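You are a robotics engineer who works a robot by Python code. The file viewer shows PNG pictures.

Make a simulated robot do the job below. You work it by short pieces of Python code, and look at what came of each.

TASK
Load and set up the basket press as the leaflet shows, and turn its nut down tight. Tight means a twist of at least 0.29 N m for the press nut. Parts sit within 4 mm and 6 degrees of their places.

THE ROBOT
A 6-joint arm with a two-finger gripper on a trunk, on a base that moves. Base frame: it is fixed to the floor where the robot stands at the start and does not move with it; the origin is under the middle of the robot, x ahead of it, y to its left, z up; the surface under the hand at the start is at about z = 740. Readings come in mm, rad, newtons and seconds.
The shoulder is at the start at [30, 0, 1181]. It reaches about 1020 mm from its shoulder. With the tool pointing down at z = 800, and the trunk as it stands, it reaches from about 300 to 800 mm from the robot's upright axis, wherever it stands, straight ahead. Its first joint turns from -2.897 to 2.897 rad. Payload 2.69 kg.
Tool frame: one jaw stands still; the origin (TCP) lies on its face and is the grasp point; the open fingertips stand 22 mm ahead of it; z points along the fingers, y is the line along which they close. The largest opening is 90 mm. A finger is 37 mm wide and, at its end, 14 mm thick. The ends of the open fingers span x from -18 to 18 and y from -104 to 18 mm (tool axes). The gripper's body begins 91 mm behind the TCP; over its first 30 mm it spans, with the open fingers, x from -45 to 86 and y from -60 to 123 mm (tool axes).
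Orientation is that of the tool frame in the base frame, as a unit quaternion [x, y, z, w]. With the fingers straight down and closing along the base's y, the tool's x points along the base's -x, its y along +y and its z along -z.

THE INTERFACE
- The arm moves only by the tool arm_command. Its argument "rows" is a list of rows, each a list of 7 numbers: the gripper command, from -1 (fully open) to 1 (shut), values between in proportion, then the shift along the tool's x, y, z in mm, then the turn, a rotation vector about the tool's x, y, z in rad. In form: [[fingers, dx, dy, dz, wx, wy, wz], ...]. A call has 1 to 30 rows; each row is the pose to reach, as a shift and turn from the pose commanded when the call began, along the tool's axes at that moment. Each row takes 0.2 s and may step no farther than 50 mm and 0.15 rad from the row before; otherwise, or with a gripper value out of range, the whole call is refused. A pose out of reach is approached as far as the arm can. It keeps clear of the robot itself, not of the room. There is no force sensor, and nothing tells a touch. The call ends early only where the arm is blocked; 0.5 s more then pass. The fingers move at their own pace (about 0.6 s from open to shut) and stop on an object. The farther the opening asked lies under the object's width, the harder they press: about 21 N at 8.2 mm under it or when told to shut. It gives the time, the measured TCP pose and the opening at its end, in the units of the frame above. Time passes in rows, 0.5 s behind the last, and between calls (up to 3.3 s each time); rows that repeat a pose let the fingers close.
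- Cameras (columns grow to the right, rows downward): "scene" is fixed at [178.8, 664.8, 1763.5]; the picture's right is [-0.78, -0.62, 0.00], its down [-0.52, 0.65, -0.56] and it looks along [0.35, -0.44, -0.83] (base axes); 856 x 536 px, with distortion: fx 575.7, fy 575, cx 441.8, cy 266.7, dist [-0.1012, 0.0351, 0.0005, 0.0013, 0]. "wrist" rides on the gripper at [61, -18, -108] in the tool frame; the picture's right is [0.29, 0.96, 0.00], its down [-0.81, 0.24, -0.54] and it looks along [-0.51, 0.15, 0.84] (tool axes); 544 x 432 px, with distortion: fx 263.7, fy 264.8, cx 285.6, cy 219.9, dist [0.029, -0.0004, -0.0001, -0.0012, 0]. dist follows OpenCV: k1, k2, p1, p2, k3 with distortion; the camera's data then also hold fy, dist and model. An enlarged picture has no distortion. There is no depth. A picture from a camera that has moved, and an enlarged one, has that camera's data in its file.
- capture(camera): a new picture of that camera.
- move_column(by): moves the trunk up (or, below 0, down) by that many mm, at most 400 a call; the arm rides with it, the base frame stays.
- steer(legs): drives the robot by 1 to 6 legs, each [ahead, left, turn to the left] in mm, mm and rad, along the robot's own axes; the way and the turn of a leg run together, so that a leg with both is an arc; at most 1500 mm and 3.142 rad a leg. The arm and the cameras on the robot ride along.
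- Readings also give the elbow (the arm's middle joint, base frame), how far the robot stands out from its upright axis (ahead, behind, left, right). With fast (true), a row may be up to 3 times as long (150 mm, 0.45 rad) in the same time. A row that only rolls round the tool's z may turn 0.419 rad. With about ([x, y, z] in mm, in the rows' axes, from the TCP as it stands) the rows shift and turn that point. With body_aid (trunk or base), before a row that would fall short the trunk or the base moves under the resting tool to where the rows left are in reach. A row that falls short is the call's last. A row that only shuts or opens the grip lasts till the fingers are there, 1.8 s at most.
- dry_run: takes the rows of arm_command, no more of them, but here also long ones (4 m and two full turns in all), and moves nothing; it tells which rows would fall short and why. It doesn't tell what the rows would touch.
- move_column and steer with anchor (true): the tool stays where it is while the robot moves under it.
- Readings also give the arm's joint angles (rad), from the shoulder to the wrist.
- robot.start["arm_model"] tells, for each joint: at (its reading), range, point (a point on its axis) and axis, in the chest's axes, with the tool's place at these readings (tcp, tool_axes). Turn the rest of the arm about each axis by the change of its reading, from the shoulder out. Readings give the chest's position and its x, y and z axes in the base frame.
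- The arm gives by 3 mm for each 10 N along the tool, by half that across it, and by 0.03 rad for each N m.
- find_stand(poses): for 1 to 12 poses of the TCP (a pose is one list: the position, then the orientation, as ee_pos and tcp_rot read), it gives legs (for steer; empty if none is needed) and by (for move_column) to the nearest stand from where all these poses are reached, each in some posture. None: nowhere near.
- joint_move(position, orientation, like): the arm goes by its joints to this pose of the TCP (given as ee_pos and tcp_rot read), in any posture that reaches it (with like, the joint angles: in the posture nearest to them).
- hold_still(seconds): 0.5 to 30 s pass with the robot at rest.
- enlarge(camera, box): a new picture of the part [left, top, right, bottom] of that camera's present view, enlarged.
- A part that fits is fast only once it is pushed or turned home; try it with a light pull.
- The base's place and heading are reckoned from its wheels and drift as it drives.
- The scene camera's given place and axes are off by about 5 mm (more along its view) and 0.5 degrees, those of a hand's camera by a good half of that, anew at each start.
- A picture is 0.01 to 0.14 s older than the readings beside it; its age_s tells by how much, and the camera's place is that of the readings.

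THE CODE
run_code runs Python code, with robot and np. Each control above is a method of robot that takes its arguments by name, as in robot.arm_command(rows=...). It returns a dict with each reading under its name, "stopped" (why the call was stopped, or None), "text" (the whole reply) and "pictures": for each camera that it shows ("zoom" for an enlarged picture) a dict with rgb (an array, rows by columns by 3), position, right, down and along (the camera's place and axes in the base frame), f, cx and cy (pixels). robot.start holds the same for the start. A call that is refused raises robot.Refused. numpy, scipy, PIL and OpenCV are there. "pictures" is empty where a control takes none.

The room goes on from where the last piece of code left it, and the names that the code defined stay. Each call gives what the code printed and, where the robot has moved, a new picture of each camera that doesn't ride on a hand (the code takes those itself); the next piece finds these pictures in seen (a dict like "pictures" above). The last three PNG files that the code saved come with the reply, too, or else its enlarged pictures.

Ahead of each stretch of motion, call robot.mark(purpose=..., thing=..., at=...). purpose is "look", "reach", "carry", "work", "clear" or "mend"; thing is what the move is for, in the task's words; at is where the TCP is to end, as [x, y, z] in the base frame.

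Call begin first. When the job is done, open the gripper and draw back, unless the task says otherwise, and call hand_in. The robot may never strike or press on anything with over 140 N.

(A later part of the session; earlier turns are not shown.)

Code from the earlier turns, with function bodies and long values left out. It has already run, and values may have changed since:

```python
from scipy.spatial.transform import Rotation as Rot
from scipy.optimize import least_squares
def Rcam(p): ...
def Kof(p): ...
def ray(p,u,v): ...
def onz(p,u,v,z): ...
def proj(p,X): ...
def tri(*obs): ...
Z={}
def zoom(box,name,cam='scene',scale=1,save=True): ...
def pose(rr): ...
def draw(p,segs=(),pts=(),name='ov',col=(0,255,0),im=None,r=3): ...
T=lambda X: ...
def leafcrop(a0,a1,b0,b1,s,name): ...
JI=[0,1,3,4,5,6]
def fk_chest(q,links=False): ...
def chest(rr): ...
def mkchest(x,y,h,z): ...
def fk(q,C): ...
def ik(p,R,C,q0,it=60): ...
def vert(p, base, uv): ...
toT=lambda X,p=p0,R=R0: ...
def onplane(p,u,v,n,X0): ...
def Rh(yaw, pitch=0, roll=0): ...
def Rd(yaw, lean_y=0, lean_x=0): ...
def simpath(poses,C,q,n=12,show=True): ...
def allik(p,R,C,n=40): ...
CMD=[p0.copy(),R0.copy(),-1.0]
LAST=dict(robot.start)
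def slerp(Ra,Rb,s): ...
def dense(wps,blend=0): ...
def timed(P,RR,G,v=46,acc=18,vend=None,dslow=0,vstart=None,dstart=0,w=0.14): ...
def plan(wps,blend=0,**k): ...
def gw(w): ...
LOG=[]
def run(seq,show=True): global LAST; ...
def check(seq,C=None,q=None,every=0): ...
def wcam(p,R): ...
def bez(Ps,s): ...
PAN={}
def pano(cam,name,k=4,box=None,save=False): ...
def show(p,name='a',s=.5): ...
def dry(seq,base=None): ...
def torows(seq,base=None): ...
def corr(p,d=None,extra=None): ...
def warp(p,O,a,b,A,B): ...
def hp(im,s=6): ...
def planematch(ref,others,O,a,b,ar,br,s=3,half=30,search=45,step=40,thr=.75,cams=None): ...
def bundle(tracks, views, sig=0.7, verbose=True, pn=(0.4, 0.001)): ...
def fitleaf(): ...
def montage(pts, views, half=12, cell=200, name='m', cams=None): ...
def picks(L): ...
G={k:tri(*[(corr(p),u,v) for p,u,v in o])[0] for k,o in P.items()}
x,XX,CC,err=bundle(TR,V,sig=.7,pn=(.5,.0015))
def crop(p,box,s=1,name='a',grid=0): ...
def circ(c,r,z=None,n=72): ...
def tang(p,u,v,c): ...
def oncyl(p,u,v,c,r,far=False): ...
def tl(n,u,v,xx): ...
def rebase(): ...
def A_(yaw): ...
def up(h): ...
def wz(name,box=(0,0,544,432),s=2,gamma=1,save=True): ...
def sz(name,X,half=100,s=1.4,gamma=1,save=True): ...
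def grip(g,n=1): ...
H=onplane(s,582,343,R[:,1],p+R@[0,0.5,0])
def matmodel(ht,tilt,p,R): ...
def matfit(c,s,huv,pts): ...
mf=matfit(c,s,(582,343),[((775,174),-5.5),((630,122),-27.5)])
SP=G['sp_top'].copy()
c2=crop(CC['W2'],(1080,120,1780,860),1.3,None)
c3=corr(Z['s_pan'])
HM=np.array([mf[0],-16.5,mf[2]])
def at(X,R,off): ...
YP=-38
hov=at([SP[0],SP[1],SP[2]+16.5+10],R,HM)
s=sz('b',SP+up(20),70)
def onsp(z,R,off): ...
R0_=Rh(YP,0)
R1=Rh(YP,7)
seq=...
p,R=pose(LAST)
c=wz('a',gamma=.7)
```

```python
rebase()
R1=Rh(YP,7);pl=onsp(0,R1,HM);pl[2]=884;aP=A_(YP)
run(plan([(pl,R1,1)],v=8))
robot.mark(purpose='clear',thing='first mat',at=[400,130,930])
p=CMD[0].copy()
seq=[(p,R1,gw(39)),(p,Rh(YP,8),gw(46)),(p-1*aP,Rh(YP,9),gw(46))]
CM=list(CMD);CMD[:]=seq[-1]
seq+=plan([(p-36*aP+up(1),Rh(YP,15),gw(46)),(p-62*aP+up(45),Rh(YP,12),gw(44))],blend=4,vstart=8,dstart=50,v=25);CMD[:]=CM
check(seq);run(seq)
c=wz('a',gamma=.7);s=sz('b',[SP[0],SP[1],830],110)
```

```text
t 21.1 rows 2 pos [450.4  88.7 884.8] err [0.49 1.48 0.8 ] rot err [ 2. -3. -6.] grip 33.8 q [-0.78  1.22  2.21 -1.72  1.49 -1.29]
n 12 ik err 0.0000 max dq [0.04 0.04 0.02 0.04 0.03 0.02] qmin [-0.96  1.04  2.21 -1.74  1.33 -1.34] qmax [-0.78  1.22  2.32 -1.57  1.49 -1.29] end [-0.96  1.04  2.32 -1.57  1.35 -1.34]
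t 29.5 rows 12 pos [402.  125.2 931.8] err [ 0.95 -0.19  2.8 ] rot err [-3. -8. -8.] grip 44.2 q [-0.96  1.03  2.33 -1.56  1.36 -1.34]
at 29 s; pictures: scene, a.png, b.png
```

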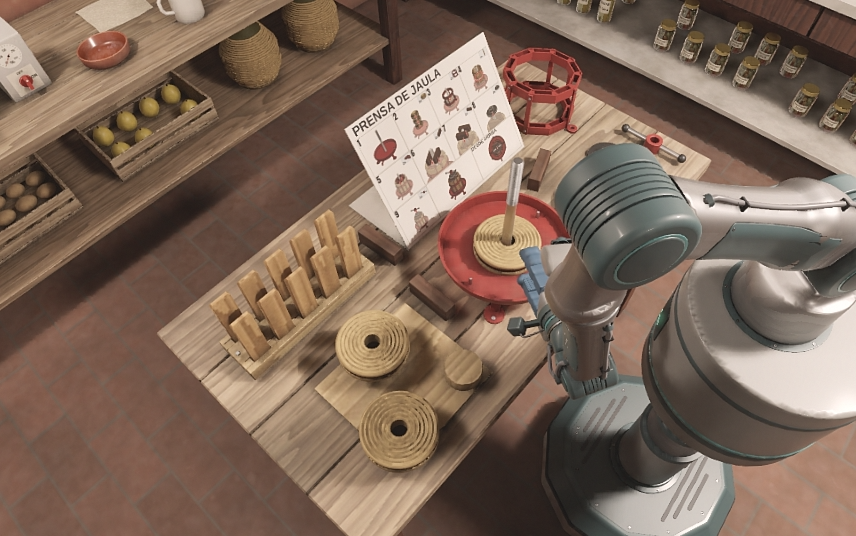

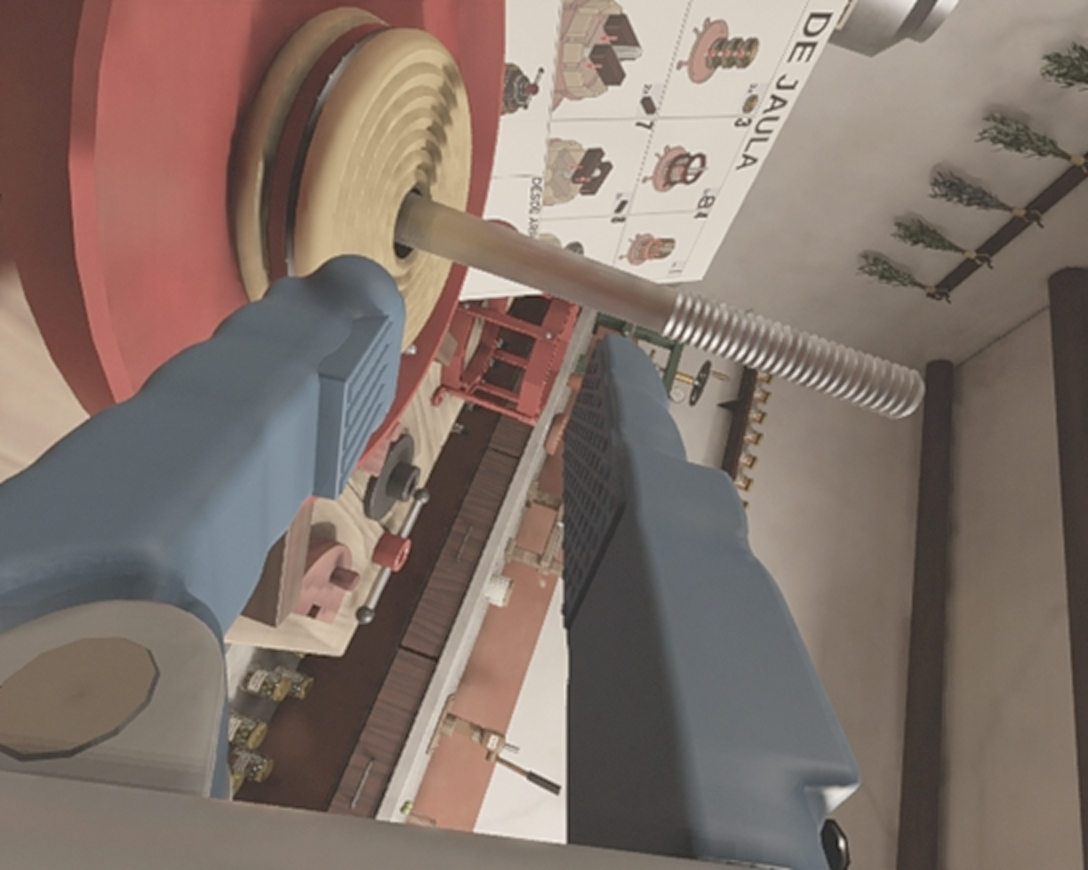

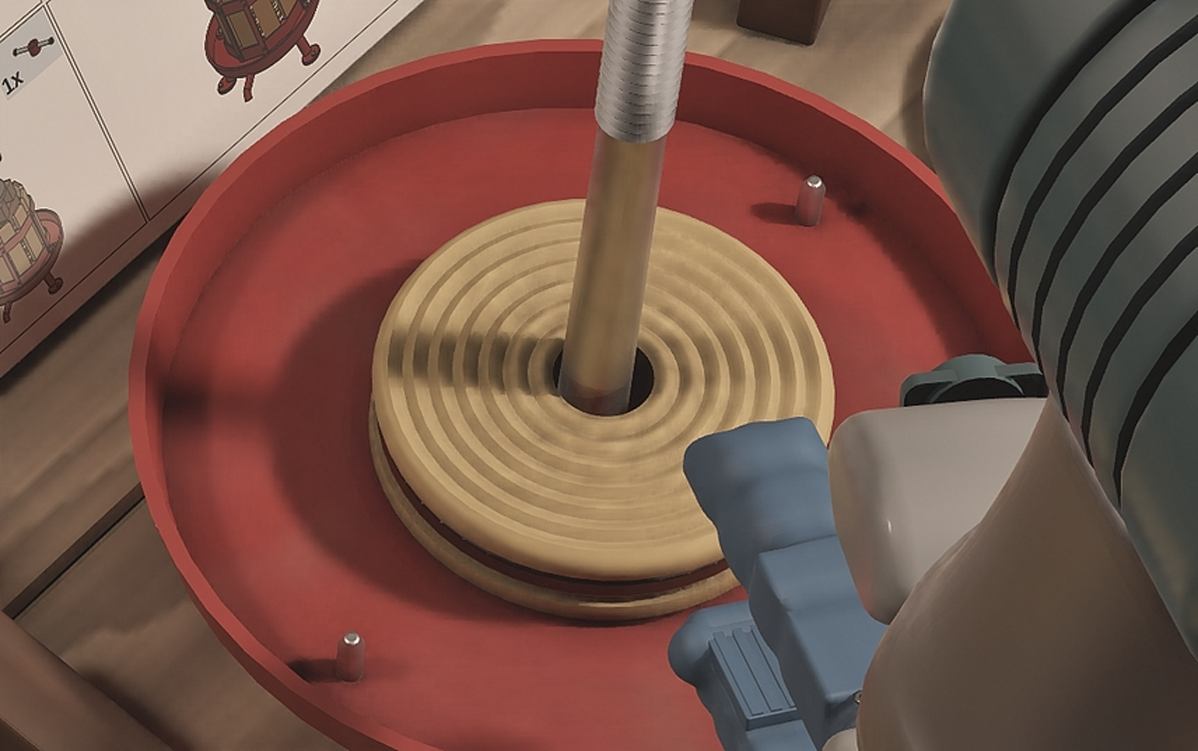

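```python
def dense(wps,blend=0,_d=dense):
    P,RR,G=_d(wps,blend);G=[]
    for (pa,Ra,ga),(pb,Rb,gb) in zip(wps[:-1],wps[1:]):
        L=max(np.linalg.norm(np.array(pb,float)-np.array(pa,float)),np.linalg.norm(Rot.from_matrix(Ra.T@Rb).as_rotvec())*333,1e-3);G+=[gb]*max(int(np.ceil(L)),1)
    return P,RR,np.array(G+[wps[-1][2]])
_timed=timed
def timed(P,RR,G,**k):
    out=_timed(P,RR,G,**k);U=np.unique(G)
    return [(p,R,float(U[np.abs(U-g).argmin()])) for p,R,g in out]
G['matC'],e=tri((corr(Z['s_mats']),551,566),(corr(Z['w0_right']),1001,306),(CC['W1'],2*811,2*430));print(G['matC'],e)
G['matB'],e=tri((corr(Z['s_mats']),434,183),(corr(Z['w0_right']),739,473));print(G['matB'],e)
print('mat1 centre',onz(s,604,377,835))
rebase()
m=G['matC'];a=A_(0);g=np.r_[(m-62*a)[:2],818];R=Rh(0,3)
robot.mark(purpose='reach',thing='second mat',at=g.round().tolist())
seq=plan([(np.array([330,260,925.]),Rh(-22,8),gw(40.5)),(np.array([305,440,880.]),Rh(-3,4),gw(40.5)),(g-46*a+up(2),R,gw(40.5))],blend=60);check(seq);print(dry(seq))
run(seq)
c=wz('a',(100,0,400,240),gamma=.6)
draw(c,[circ(m,65,813),circ(m,65,780),circ(m,35,749.5)],name='a');
```

```text
[420.81 474.06 812.41] [0.38 1.18 0.81]
[565.   380.87 812.35] [0.58 0.58]
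mat1 centre [492.85  51.76 835.  ]
n 11 ik err 0.0001 max dq [0.12 0.08 0.12 0.05 0.03 0.05] qmin [-1.48  1.04  1.65 -1.66  1.36 -1.64] qmax [-0.99  1.42  2.32 -1.46  1.51 -1.34] end [-1.47  1.42  1.65 -1.66  1.51 -1.64]
every row is in reach
t 32.8 rows 11 pos [311.2 474.8 820.1] err [-1.61  0.74  0.1 ] rot err [0. 8. 4.] grip 40.6 q [-1.48  1.41  1.66 -1.66  1.51 -1.64]
at 33 s; pictures: scene, a.png
```

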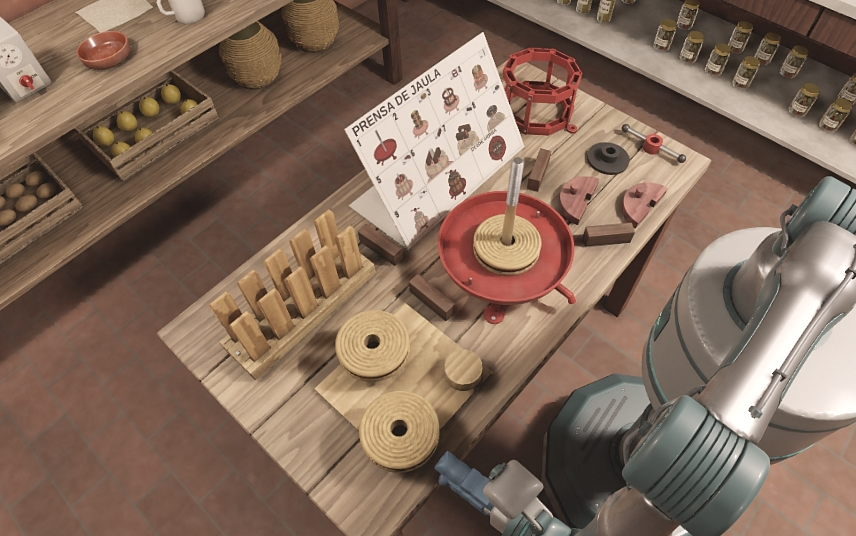

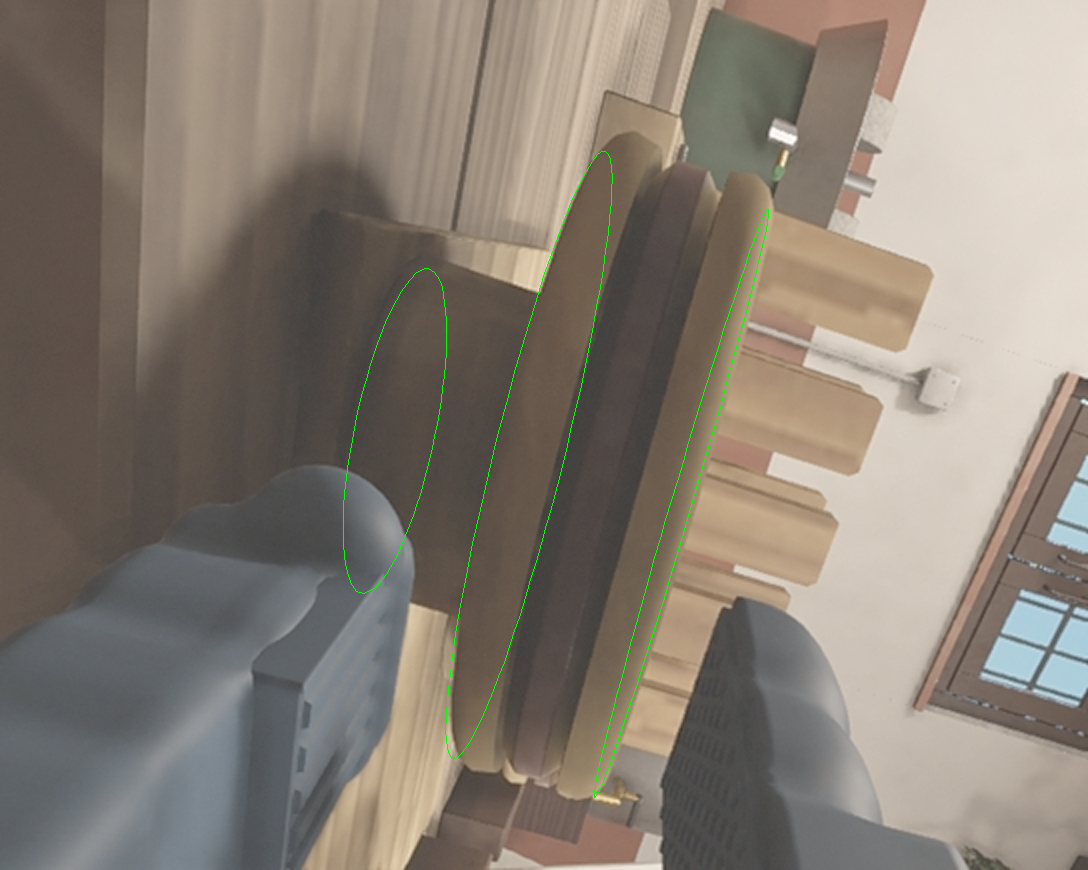

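```python
rebase()
run(plan([(g-30*a,R,gw(40.5)),(g,R,gw(40.5))],blend=5,v=14))
grip(1)
robot.mark(purpose='carry',thing='second mat',at=[450,88,905])
Rp=Rh(YP,0);hov=onsp(SP[2]+16.5+10,Rp,HM)
seq=plan([(g+up(70),Rh(0,2),1),(np.array([380,230,1112.]),Rh(-24,0),1),(hov,Rp,1)],blend=60,vstart=12,dstart=8,vend=12,dslow=8);check(seq)
run(seq)
p,R=pose(LAST);print('hole at',p+R@HM,SP)
c=wz('a',(60,0,400,260),gamma=.7);s=sz('b',SP+up(20),70)
draw(c,[circ(SP,7.8),[p+R@(HM-[0,40,0]),p+R@(HM+[0,16,0])]]+matmodel(mf[:3],mf[3],p,R),name='a');draw(s,[circ(SP,7.8),circ(p+R@(HM+[0,16.5,0]),14.7),[SP,SP+up(50)]],name='b');
```

```text
t 34.2 rows 4 pos [356.9 473.6 818.8] err [-1.91 -0.46  0.8 ] rot err [5. 1. 5.] grip 40.6 q [-1.38  1.42  1.64 -1.76  1.5  -1.65]
t 34.7 rows 1 pos [357.  473.9 819. ] err [-1.81 -0.16  1.  ] rot err [ 5.  3. -5.] grip 33.9 q [-1.38  1.42  1.63 -1.75  1.5  -1.66]
n 15 ik err 0.0000 max dq [0.11 0.09 0.1  0.04 0.01 0.02] qmin [-1.38  0.65  1.65 -1.76  1.5  -1.66] qmax [-0.78  1.4   2.46 -1.56  1.57 -1.58] end [-0.78  0.67  2.46 -1.7   1.57 -1.58]
t 38.3 rows 15 pos [ 446.4   89.3 1101.4] err [-1.56  0.56 -0.5 ] rot err [ 7.  2. -5.] grip 33.2 q [-0.8   0.66  2.47 -1.67  1.57 -1.58]
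hole at [ 494.64   50.53 1084.54] [ 496.42   50.09 1058.9 ]
at 38 s; pictures: scene, a.png, b.png
```

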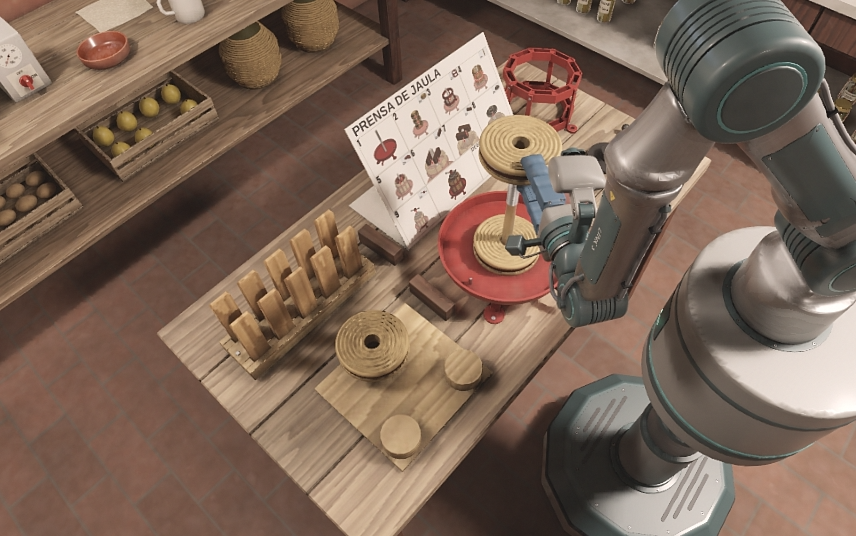

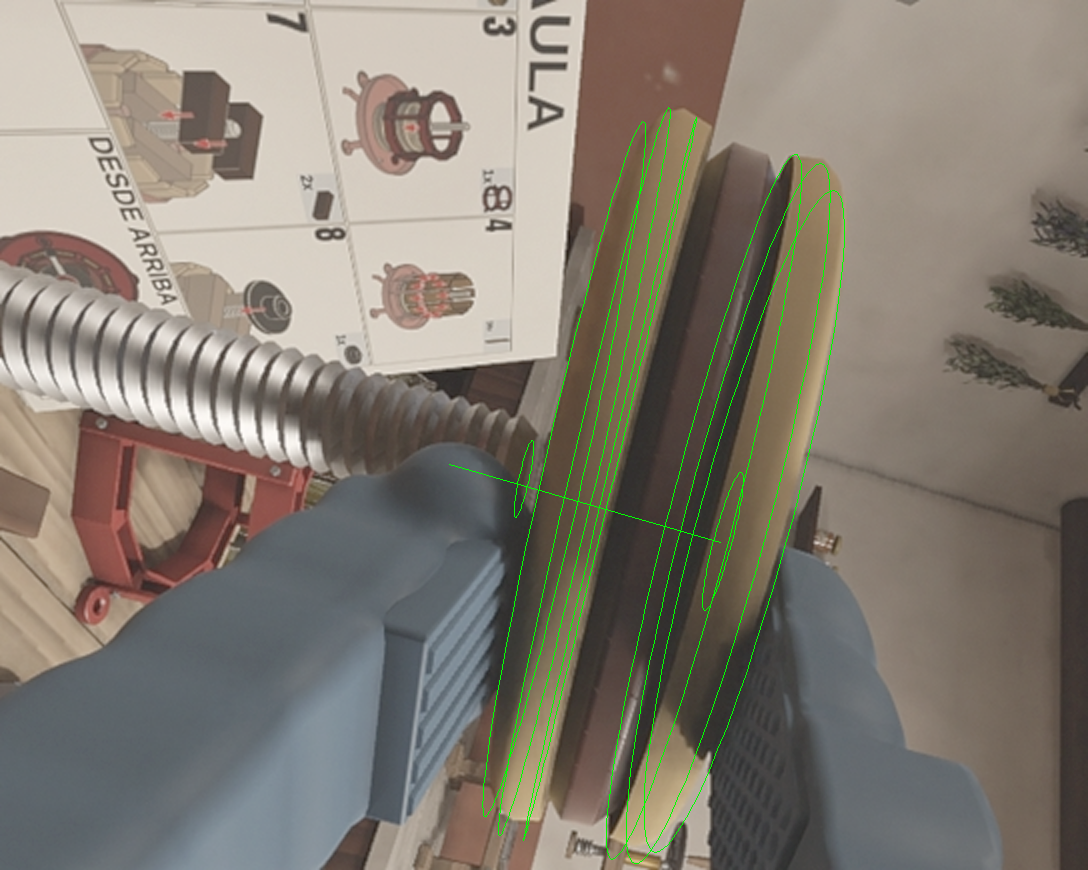

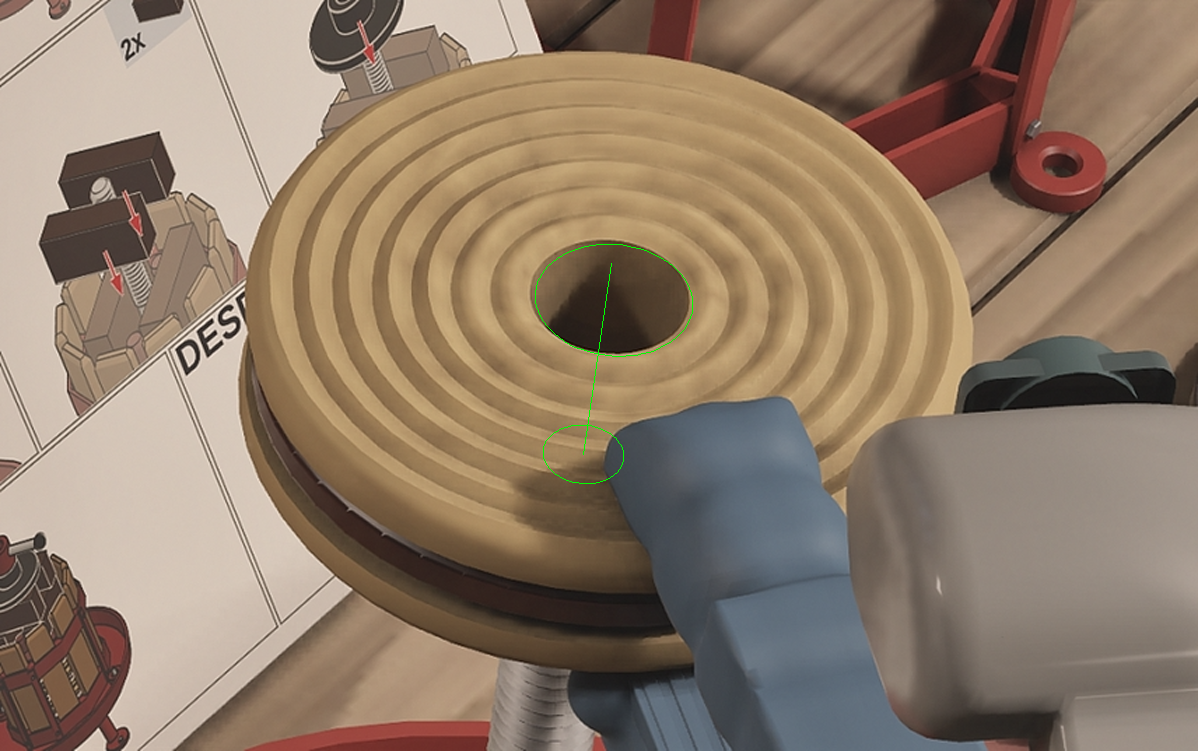

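```python
def lower_mat(HM,ztcp):
    rebase();R0_=Rh(YP,0);R1=Rh(YP,7);dr=np.array([-1.3,-2,3.])*(1100-ztcp)/205
    pl=onsp(0,R1,HM);pl[2]=ztcp
    seq=plan([(onsp(1072,R0_,HM),R0_,1),(onsp(995,R0_,HM)+dr*.5,R0_,1),(pl+dr+up(10),R1,1),(pl+dr,R1,1)],blend=10,v=30,vstart=10,dstart=35,vend=8,dslow=12);check(seq)
    run(seq);p,R=pose(LAST);print('hole at',p+R@HM,SP)
def release_mat(nm):
    p=CMD[0].copy();R=CMD[1]
    robot.mark(purpose='clear',thing=nm,at=(p-62*aP+up(25)).round().tolist())
    grip(gw(40))
    seq=plan([(p-36*aP+up(1),Rh(YP,13),gw(40)),(p-62*aP+up(25),Rh(YP,12),gw(40))],blend=4,vstart=10,dstart=50,v=25);run(seq)
HM2=np.array([-0.3,-16.5,63.5])
lower_mat(HM2,904)
c=wz('c',gamma=.7)
```

```text
n 11 ik err 0.0000 max dq [0.   0.08 0.03 0.01 0.03 0.05] qmin [-0.8   0.69  2.25 -1.72  1.48 -1.57] qmax [-0.78  1.16  2.45 -1.68  1.58 -1.3 ] end [-0.78  1.16  2.25 -1.72  1.48 -1.3 ]
t 40.8 rows 11 pos [446.9  85.8 906.3] err [-0.39 -0.18 -0.57] rot err [-9. -3.  7.] grip 33.2 q [-0.79  1.16  2.26 -1.72  1.5  -1.29]
hole at [495.12  48.11 882.65] [ 496.42   50.09 1058.9 ]
at 41 s; pictures: scene, c.png
```

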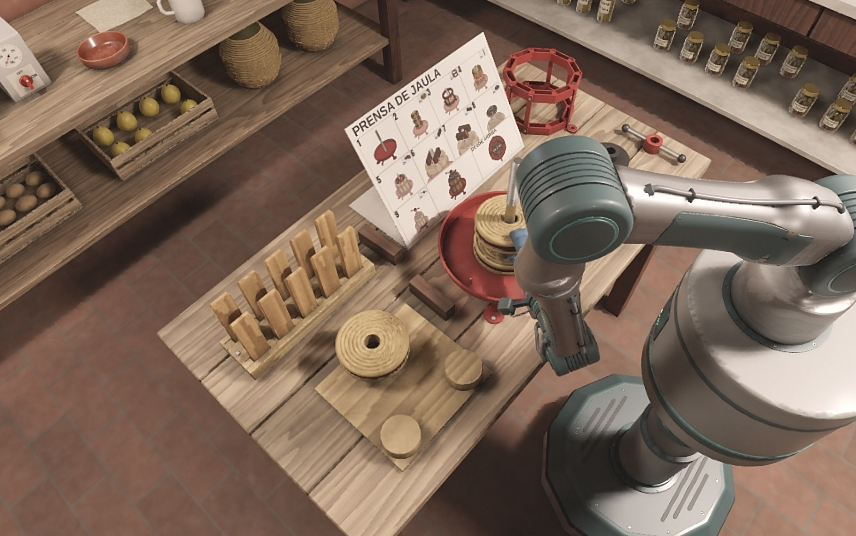

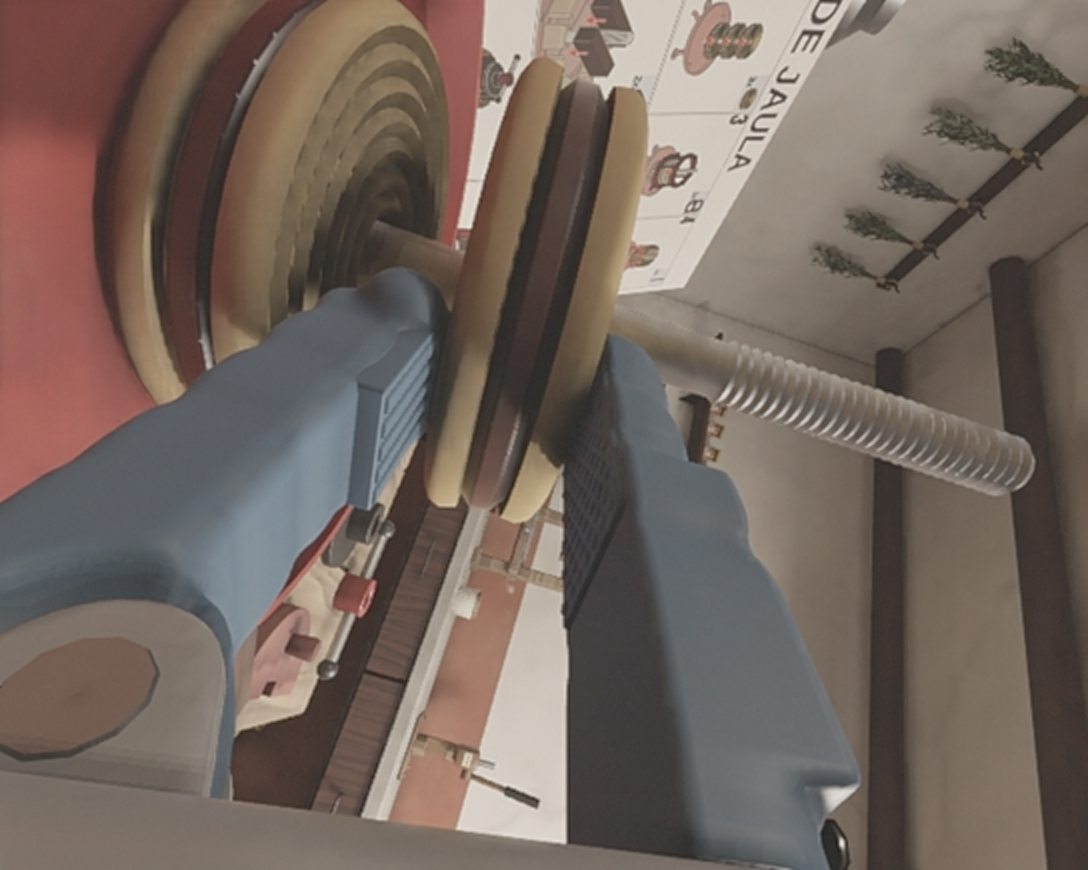

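```python
def release_mat(nm,w=42):
    p=CMD[0].copy();R=CMD[1]
    robot.mark(purpose='clear',thing=nm,at=(p-62*aP+up(25)).round().tolist())
    grip(gw(w))
    seq=plan([(p-36*aP+up(1),Rh(YP,13),gw(w)),(p-62*aP+up(25),Rh(YP,12),gw(w))],blend=4,vstart=10,dstart=50,v=25);run(seq)
release_mat('second mat',43)
s=sz('b',[SP[0],SP[1],850],110)
rebase()
m=G['matB'];a=A_(1);g=np.r_[(m-62*a)[:2],820];R=Rh(1,5)
robot.mark(purpose='reach',thing='third mat',at=g.round().tolist())
seq=plan([(np.array([390,220,925.]),Rh(-24,9),gw(43)),(g-52*a+up(85),R,gw(43)),(g-47*a+up(6),R,gw(43))],blend=35,vend=12,dslow=15);check(seq);print(dry(seq))
run(seq)
c=wz('a',gamma=.6)
draw(c,[circ(m,65,813),circ(m,65,780),circ(m,35,749.5)],name='a');
s=sz('c',[430,400,800],130)
```

```text
t 41.6 rows 1 pos [448.5  82.3 906.9] err [ 1.21 -3.68  0.03] rot err [-8.  2.  6.] grip 44.9 q [-0.78  1.16  2.26 -1.73  1.49 -1.29]
t 43.4 rows 7 pos [397.7 120.1 930.5] err [-0.73 -4.05 -1.37] rot err [-3.  0.  3.] grip 42.7 q [-0.96  1.03  2.35 -1.57  1.36 -1.33]
n 11 ik err 0.0000 max dq [0.07 0.09 0.09 0.12 0.03 0.04] qmin [-1.14  1.04  1.84 -2.06  1.36 -1.52] qmax [-0.98  1.37  2.33 -1.58  1.52 -1.33] end [-1.1   1.37  1.84 -2.06  1.52 -1.51]
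every row is in reach
t 46.0 rows 11 pos [459.6 379.1 826.8] err [3.59 0.13 0.8 ] rot err [-4. -8. -0.] grip 42.7 q [-1.1   1.37  1.84 -2.06  1.53 -1.51]
at 46 s; pictures: scene, b.png, a.png, c.png
```

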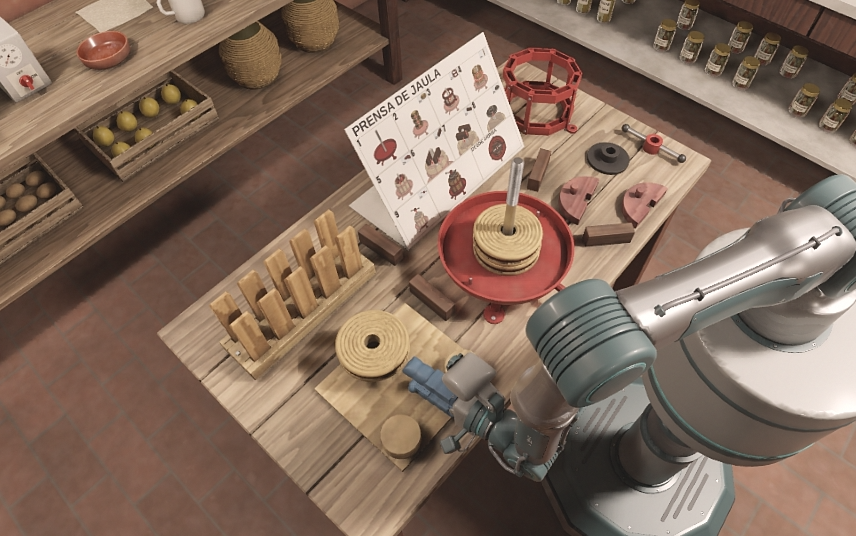

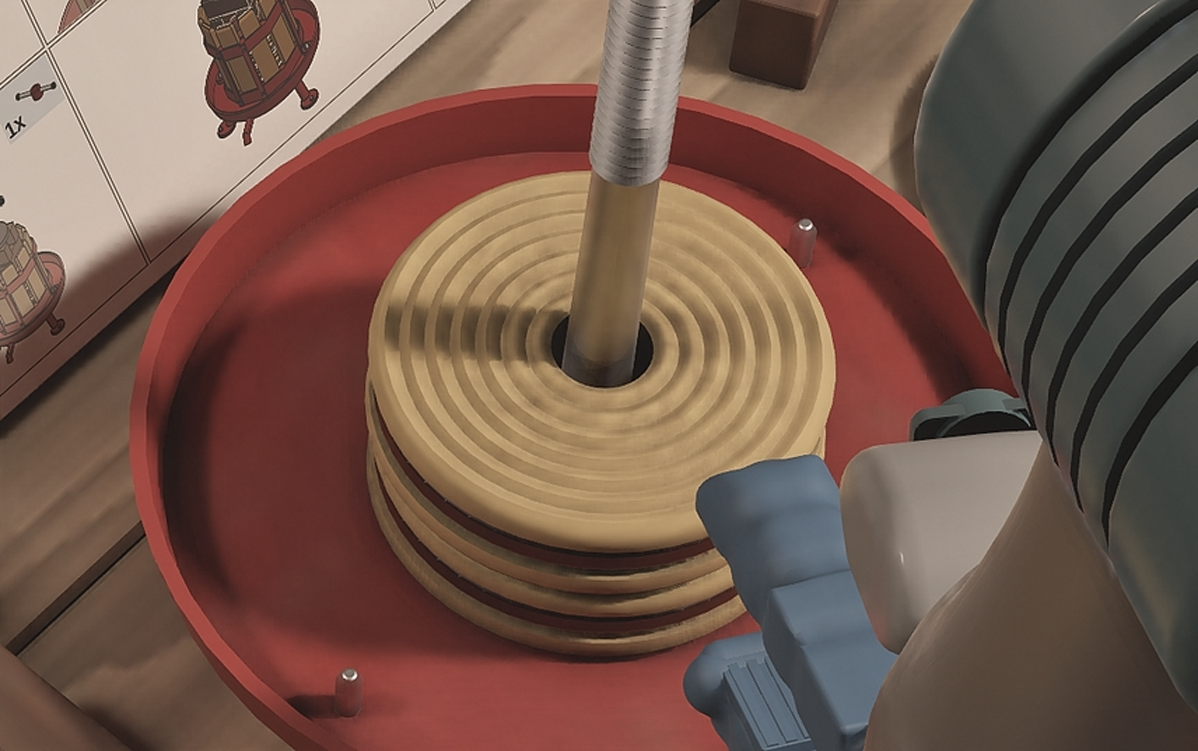

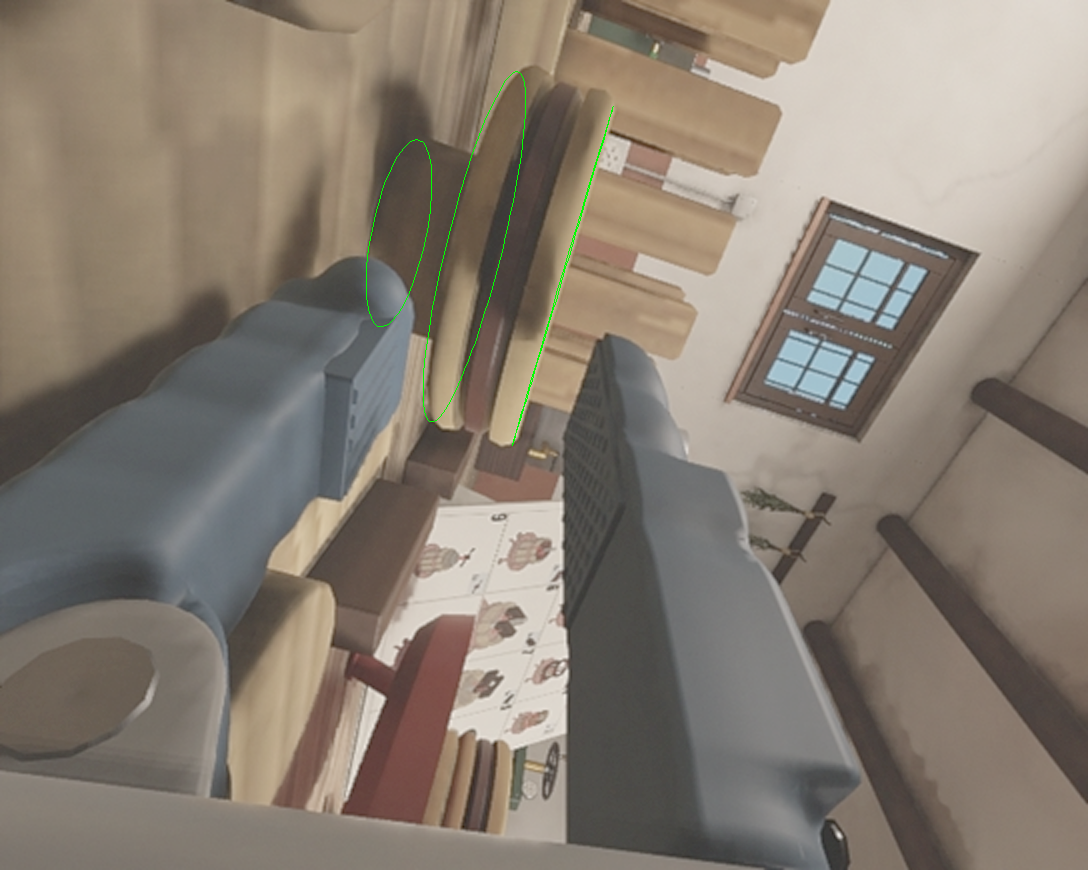

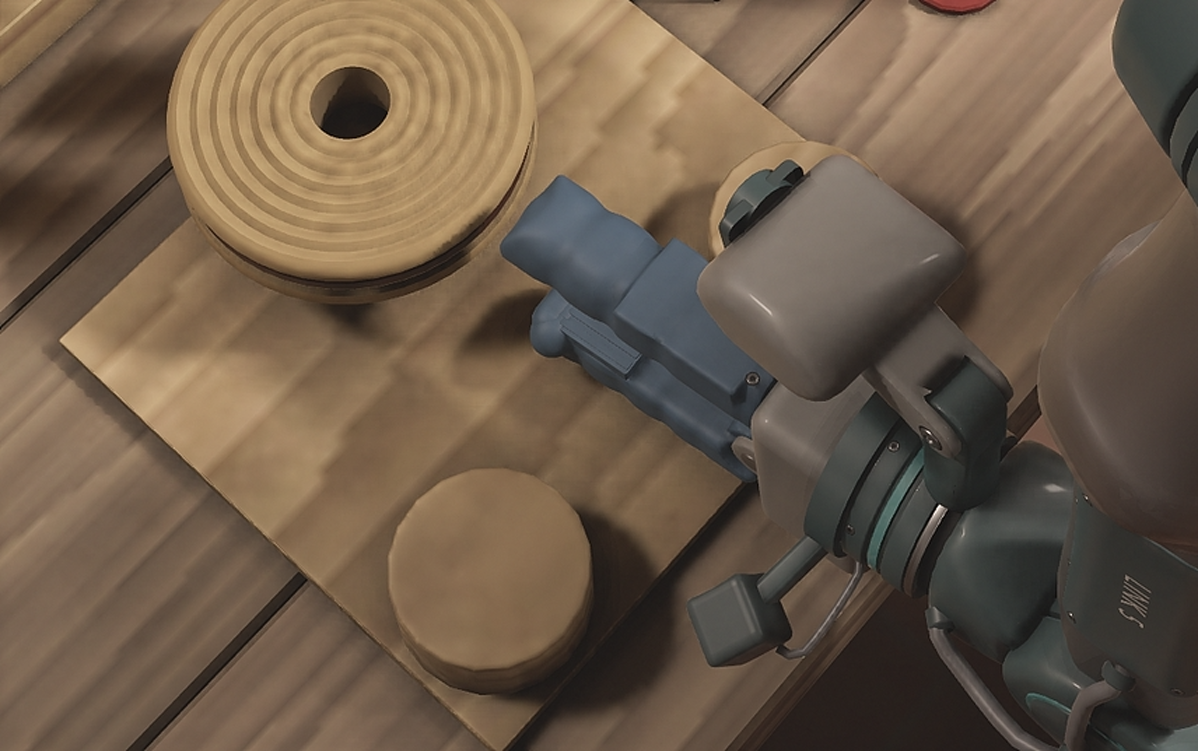

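```python
TRUE=[pose(LAST)[0].copy(),pose(LAST)[1].copy()];HIST=[]
def run(seq,show=True):
    global LAST
    while seq:
        n=len(seq) if len(seq)<=30 else int(np.ceil(len(seq)/np.ceil(len(seq)/30)))
        part,seq=seq[:n],seq[n:];rows=torows(part)
        rr=robot.arm_command(rows=rows);LAST=rr;LOG.append({k:v for k,v in rr.items() if k!='pictures'})
        CMD[:]=[np.array(part[-1][0],float),part[-1][1].copy(),part[-1][2]]
        TRUE[0]=TRUE[0]+TRUE[1]@rows[-1][1:4];TRUE[1]=TRUE[1]@Rot.from_rotvec(rows[-1][4:]).as_matrix()
        p,R=pose(rr);HIST.append((TRUE[0].copy(),TRUE[1].copy(),LOG[-1]))
        if show:print('t',rr['time'],'n',n,'pos',p,'err',p-CMD[0],(Rot.from_matrix(R@CMD[1].T).as_rotvec()*1000).round(0),'cum',p-TRUE[0],(Rot.from_matrix(R@TRUE[1].T).as_rotvec()*1000).round(0),'grip',rr['grip_width'],'q',np.array(rr['joint angles'])[JI])
        if rr['stopped']:
            print('STOPPED',rr['stopped'],rr['text']);return rr
    return rr
rebase()
run(plan([(g-36*a,R,gw(43)),(g,R,gw(43))],blend=4,v=13))
grip(1)
robot.mark(purpose='carry',thing='third mat',at=[450,88,938])
Rp=Rh(YP,0);hov=onsp(SP[2]+16.5+11,Rp,HM)
seq=plan([(g+up(80),Rh(0,4),1),(np.array([445,225,1112.]),Rh(-24,0),1),(hov,Rp,1)],blend=55,vstart=12,dstart=8,vend=12,dslow=8);check(seq)
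run(seq)
p,R=pose(LAST);print('hole at',p+R@HM,SP)
c=wz('a',(60,0,400,260),gamma=.7);s=sz('b',SP+up(20),70)
draw(c,[circ(SP,7.8),[p+R@(HM-[0,40,0]),p+R@(HM+[0,16,0])]]+matmodel(mf[:3],mf[3],p,R),name='a');draw(s,[circ(SP,7.8),circ(p+R@(HM+[0,16.5,0]),14.7),[SP,SP+up(50)]],name='b');
```

```text
t 47.3 n 4 pos [500.9 380.9 819.3] err [-2.11  1.11 -0.7 ] [ 3. -1.  0.] cum [-2.11  1.11 -0.7 ] [ 3. -1.  0.] grip 42.7 q [-1.02  1.38  1.77 -2.15  1.5  -1.55]
t 48.1 n 1 pos [501.1 381.2 818.8] err [-1.91  1.41 -1.2 ] [-1.  1. -1.] cum [-1.91  1.41 -1.2 ] [-1.  1. -1.] grip 33.9 q [-1.02  1.38  1.77 -2.14  1.49 -1.56]
n 14 ik err 0.0000 max dq [0.06 0.09 0.08 0.07 0.01 0.04] qmin [-1.02  0.66  1.78 -2.15  1.49 -1.68] qmax [-0.79  1.37  2.46 -1.69  1.57 -1.56] end [-0.79  0.66  2.46 -1.69  1.57 -1.59]
t 51.5 n 14 pos [ 447.1   89.  1102.5] err [-0.86  0.26 -0.4 ] [7. 2. 1.] cum [-0.86  0.26 -0.4 ] [7. 2. 1.] grip 33.9 q [-0.8   0.65  2.46 -1.68  1.56 -1.59]
hole at [ 495.59   50.53 1085.64] [ 496.42   50.09 1058.9 ]
at 51 s; pictures: scene, a.png, b.png
```

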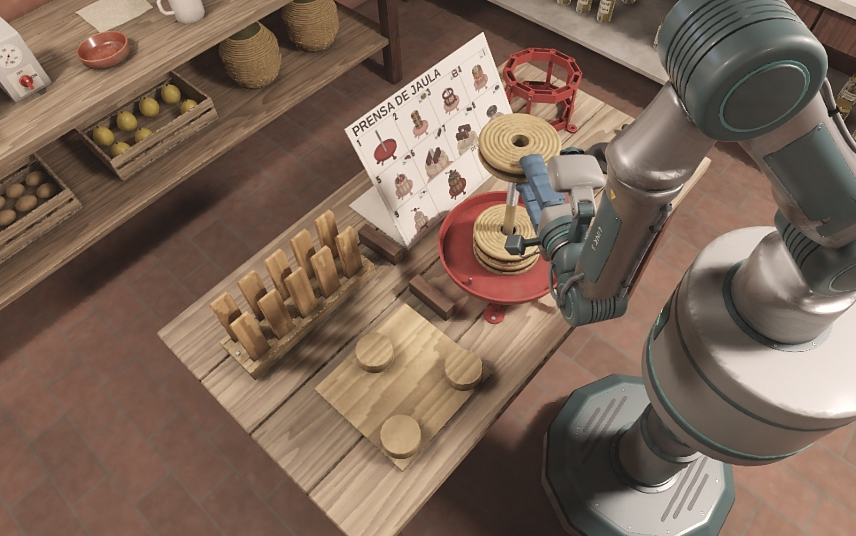

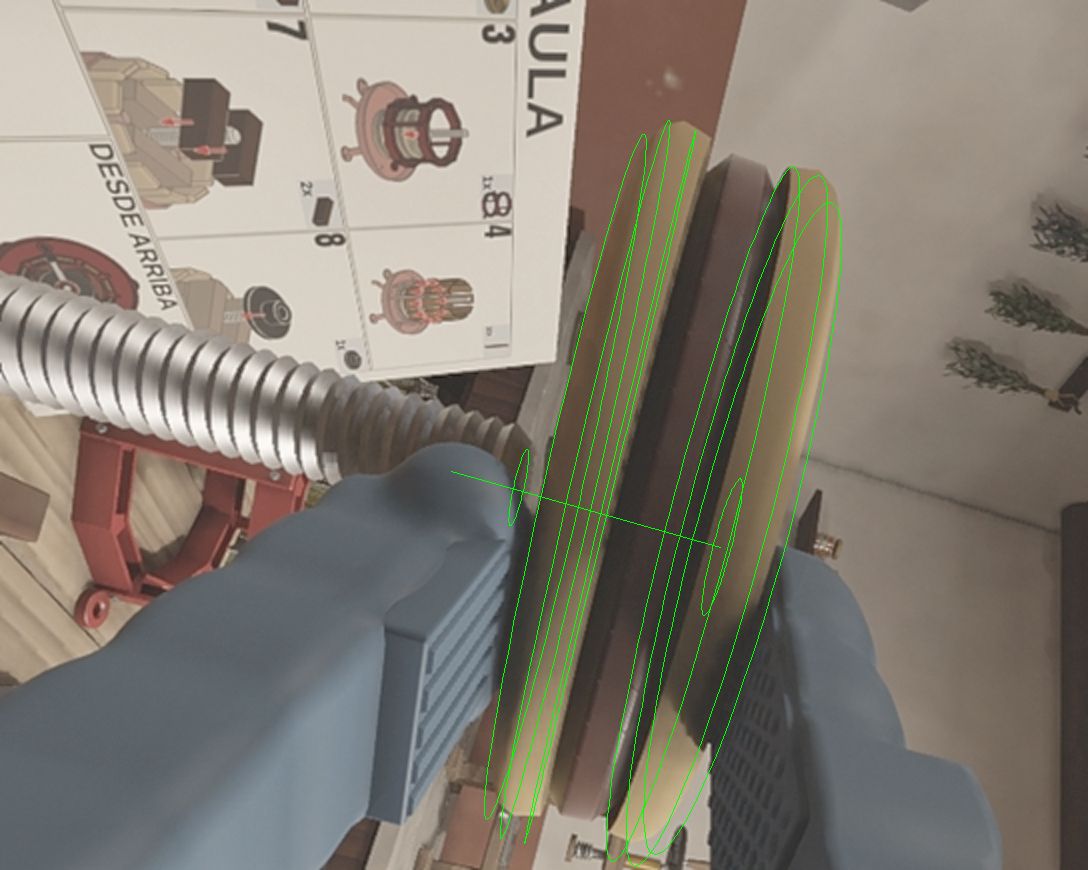

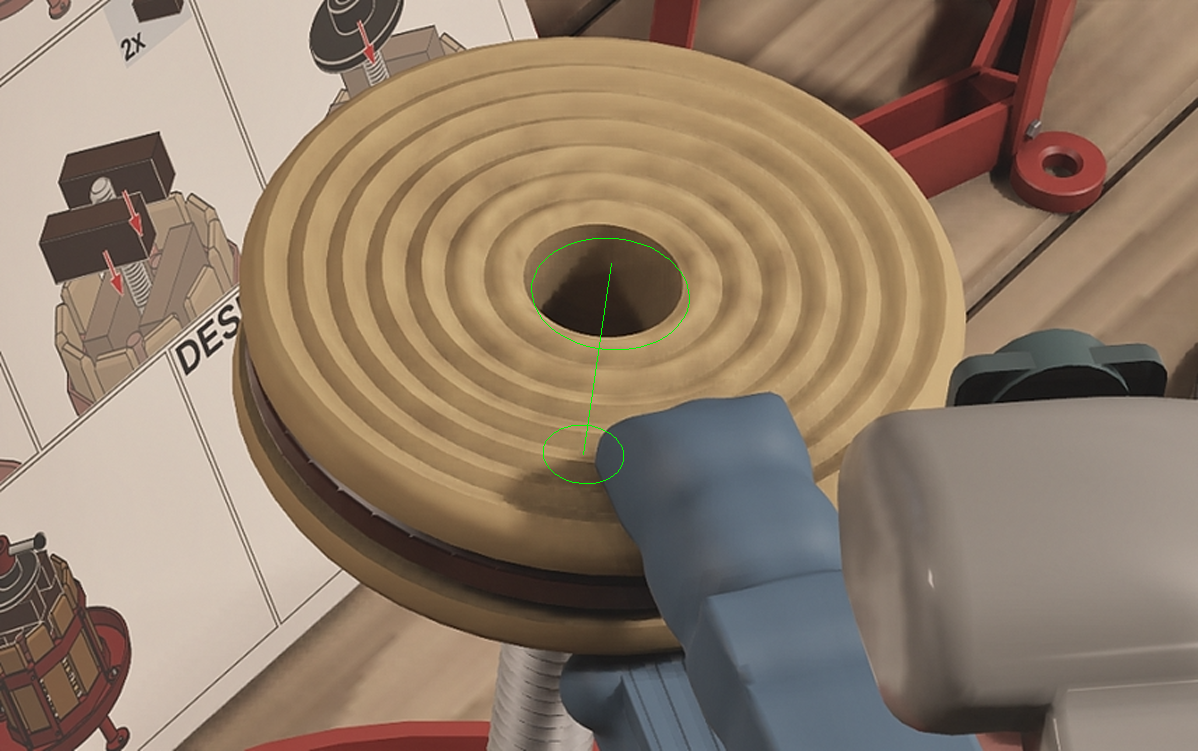

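```python
Hs=onplane(s,604,280,R[:,1],p);print(Hs,(Hs-p)@R)
HM3=(Hs-p)@R;HM3[1]=-16.5;HM3=(HM3+np.array([-.5,-16.5,63.5]))/2
def lower_mat(HM,ztcp):
    rebase();R0_=Rh(YP,0);R1=Rh(YP,7);dr=np.array([0,0,1.])
    pl=onsp(0,R1,HM);pl[2]=ztcp
    seq=plan([(onsp(1072,R0_,HM),R0_,1),(onsp(1005,R0_,HM)+dr*.5,R0_,1),(pl+dr+up(10),R1,1),(pl+dr,R1,1)],blend=10,v=30,vstart=10,dstart=35,vend=8,dslow=12);check(seq)
    run(seq);p,R=pose(LAST);print('hole at',p+R@HM,SP)
lower_mat(HM3,938)
release_mat('third mat',42)
s=sz('b',[SP[0],SP[1],870],110);c=wz('a',gamma=.7)
```

```text
[ 498.56   48.2  1102.12] [-0.56 -0.   65.67]
n 10 ik err 0.0000 max dq [0.   0.07 0.03 0.01 0.05 0.05] qmin [-0.8   0.69  2.3  -1.71  1.48 -1.57] qmax [-0.79  1.07  2.45 -1.68  1.58 -1.34] end [-0.79  1.07  2.3  -1.71  1.48 -1.34]
t 53.9 n 10 pos [447.5  90.2 939.7] err [-0.32  1.46  0.7 ] [-3.  0.  3.] cum [-1.48  2.86  0.29] [4. 2. 5.] grip 33.9 q [-0.79  1.06  2.31 -1.71  1.48 -1.34]
hole at [496.23  51.65 915.54] [ 496.42   50.09 1058.9 ]
t 54.8 n 1 pos [447.5  89.2 940.4] err [-0.32  0.46  1.4 ] [ 0. 11.  4.] cum [-1.48  1.86  0.99] [ 7. 13.  6.] grip 42.8 q [-0.79  1.06  2.31 -1.72  1.47 -1.34]
t 56.7 n 7 pos [397.7 125.6 963.7] err [-1.27 -1.31 -0.3 ] [-4.  7.  5.] cum [-2.43 -0.15 -0.35] [2. 9. 7.] grip 41.7 q [-0.97  0.93  2.38 -1.55  1.35 -1.39]
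at 57 s; pictures: scene, b.png, a.png
```

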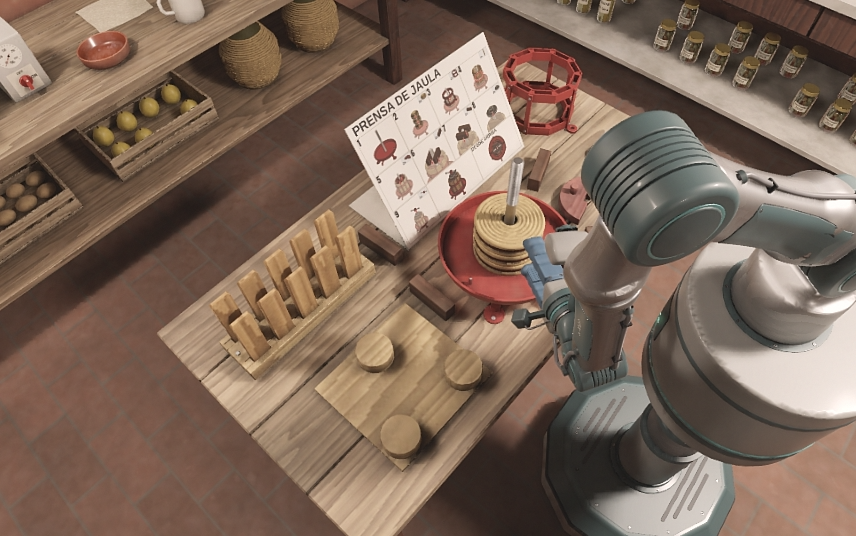

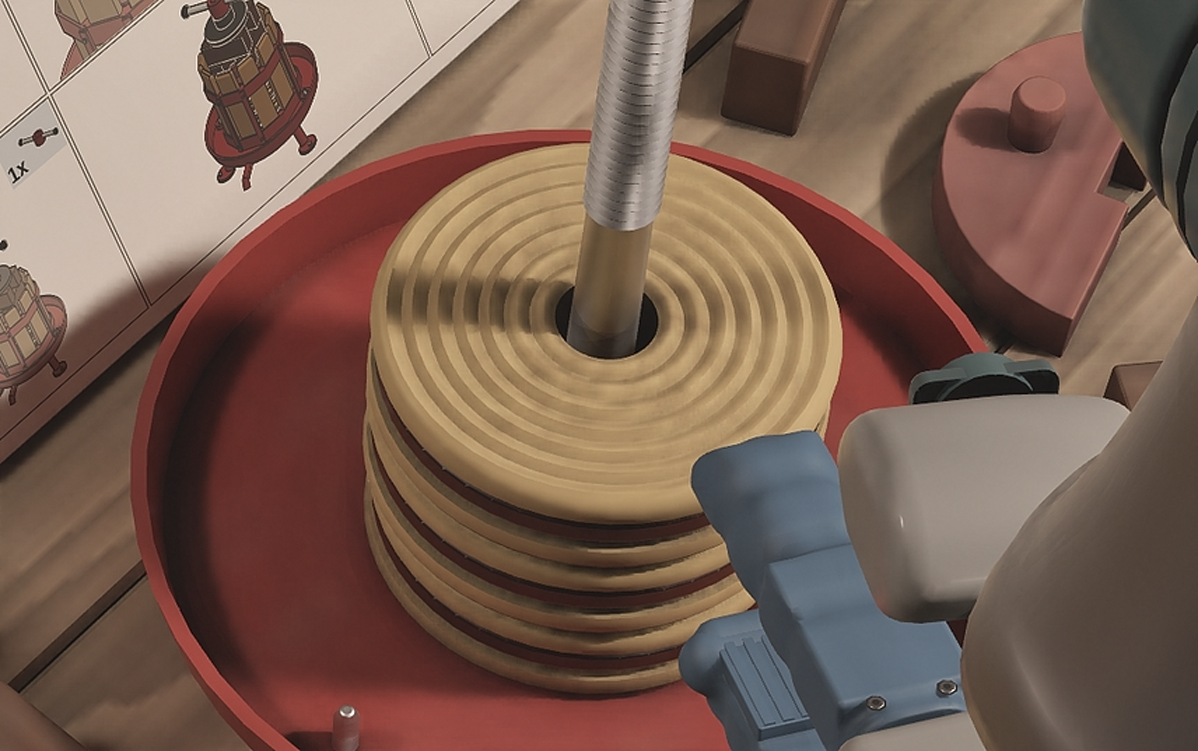

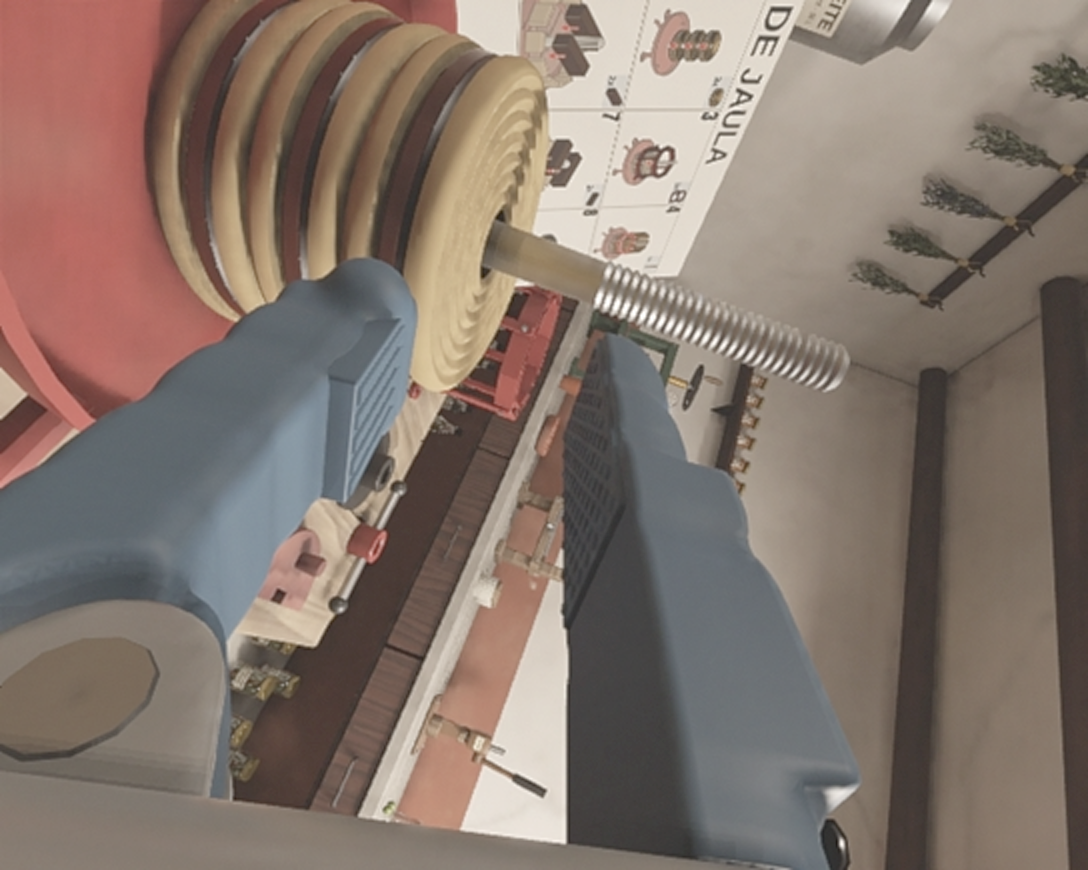

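```python
print('mat3 centre',onz(s,607,316,901),SP)
pc=corr(PAN['S0cage']);print(pc['rgb'].shape)
u,v=proj(pc,[690,-395,810])[0]
CG=crop(pc,(u-300,v-310,u+300,v+290),2,'a')
```

```text
mat3 centre [495.39  50.88 901.  ] [ 496.42   50.09 1058.9 ]
(757, 983, 3)
at 57 s; pictures: a.png
```

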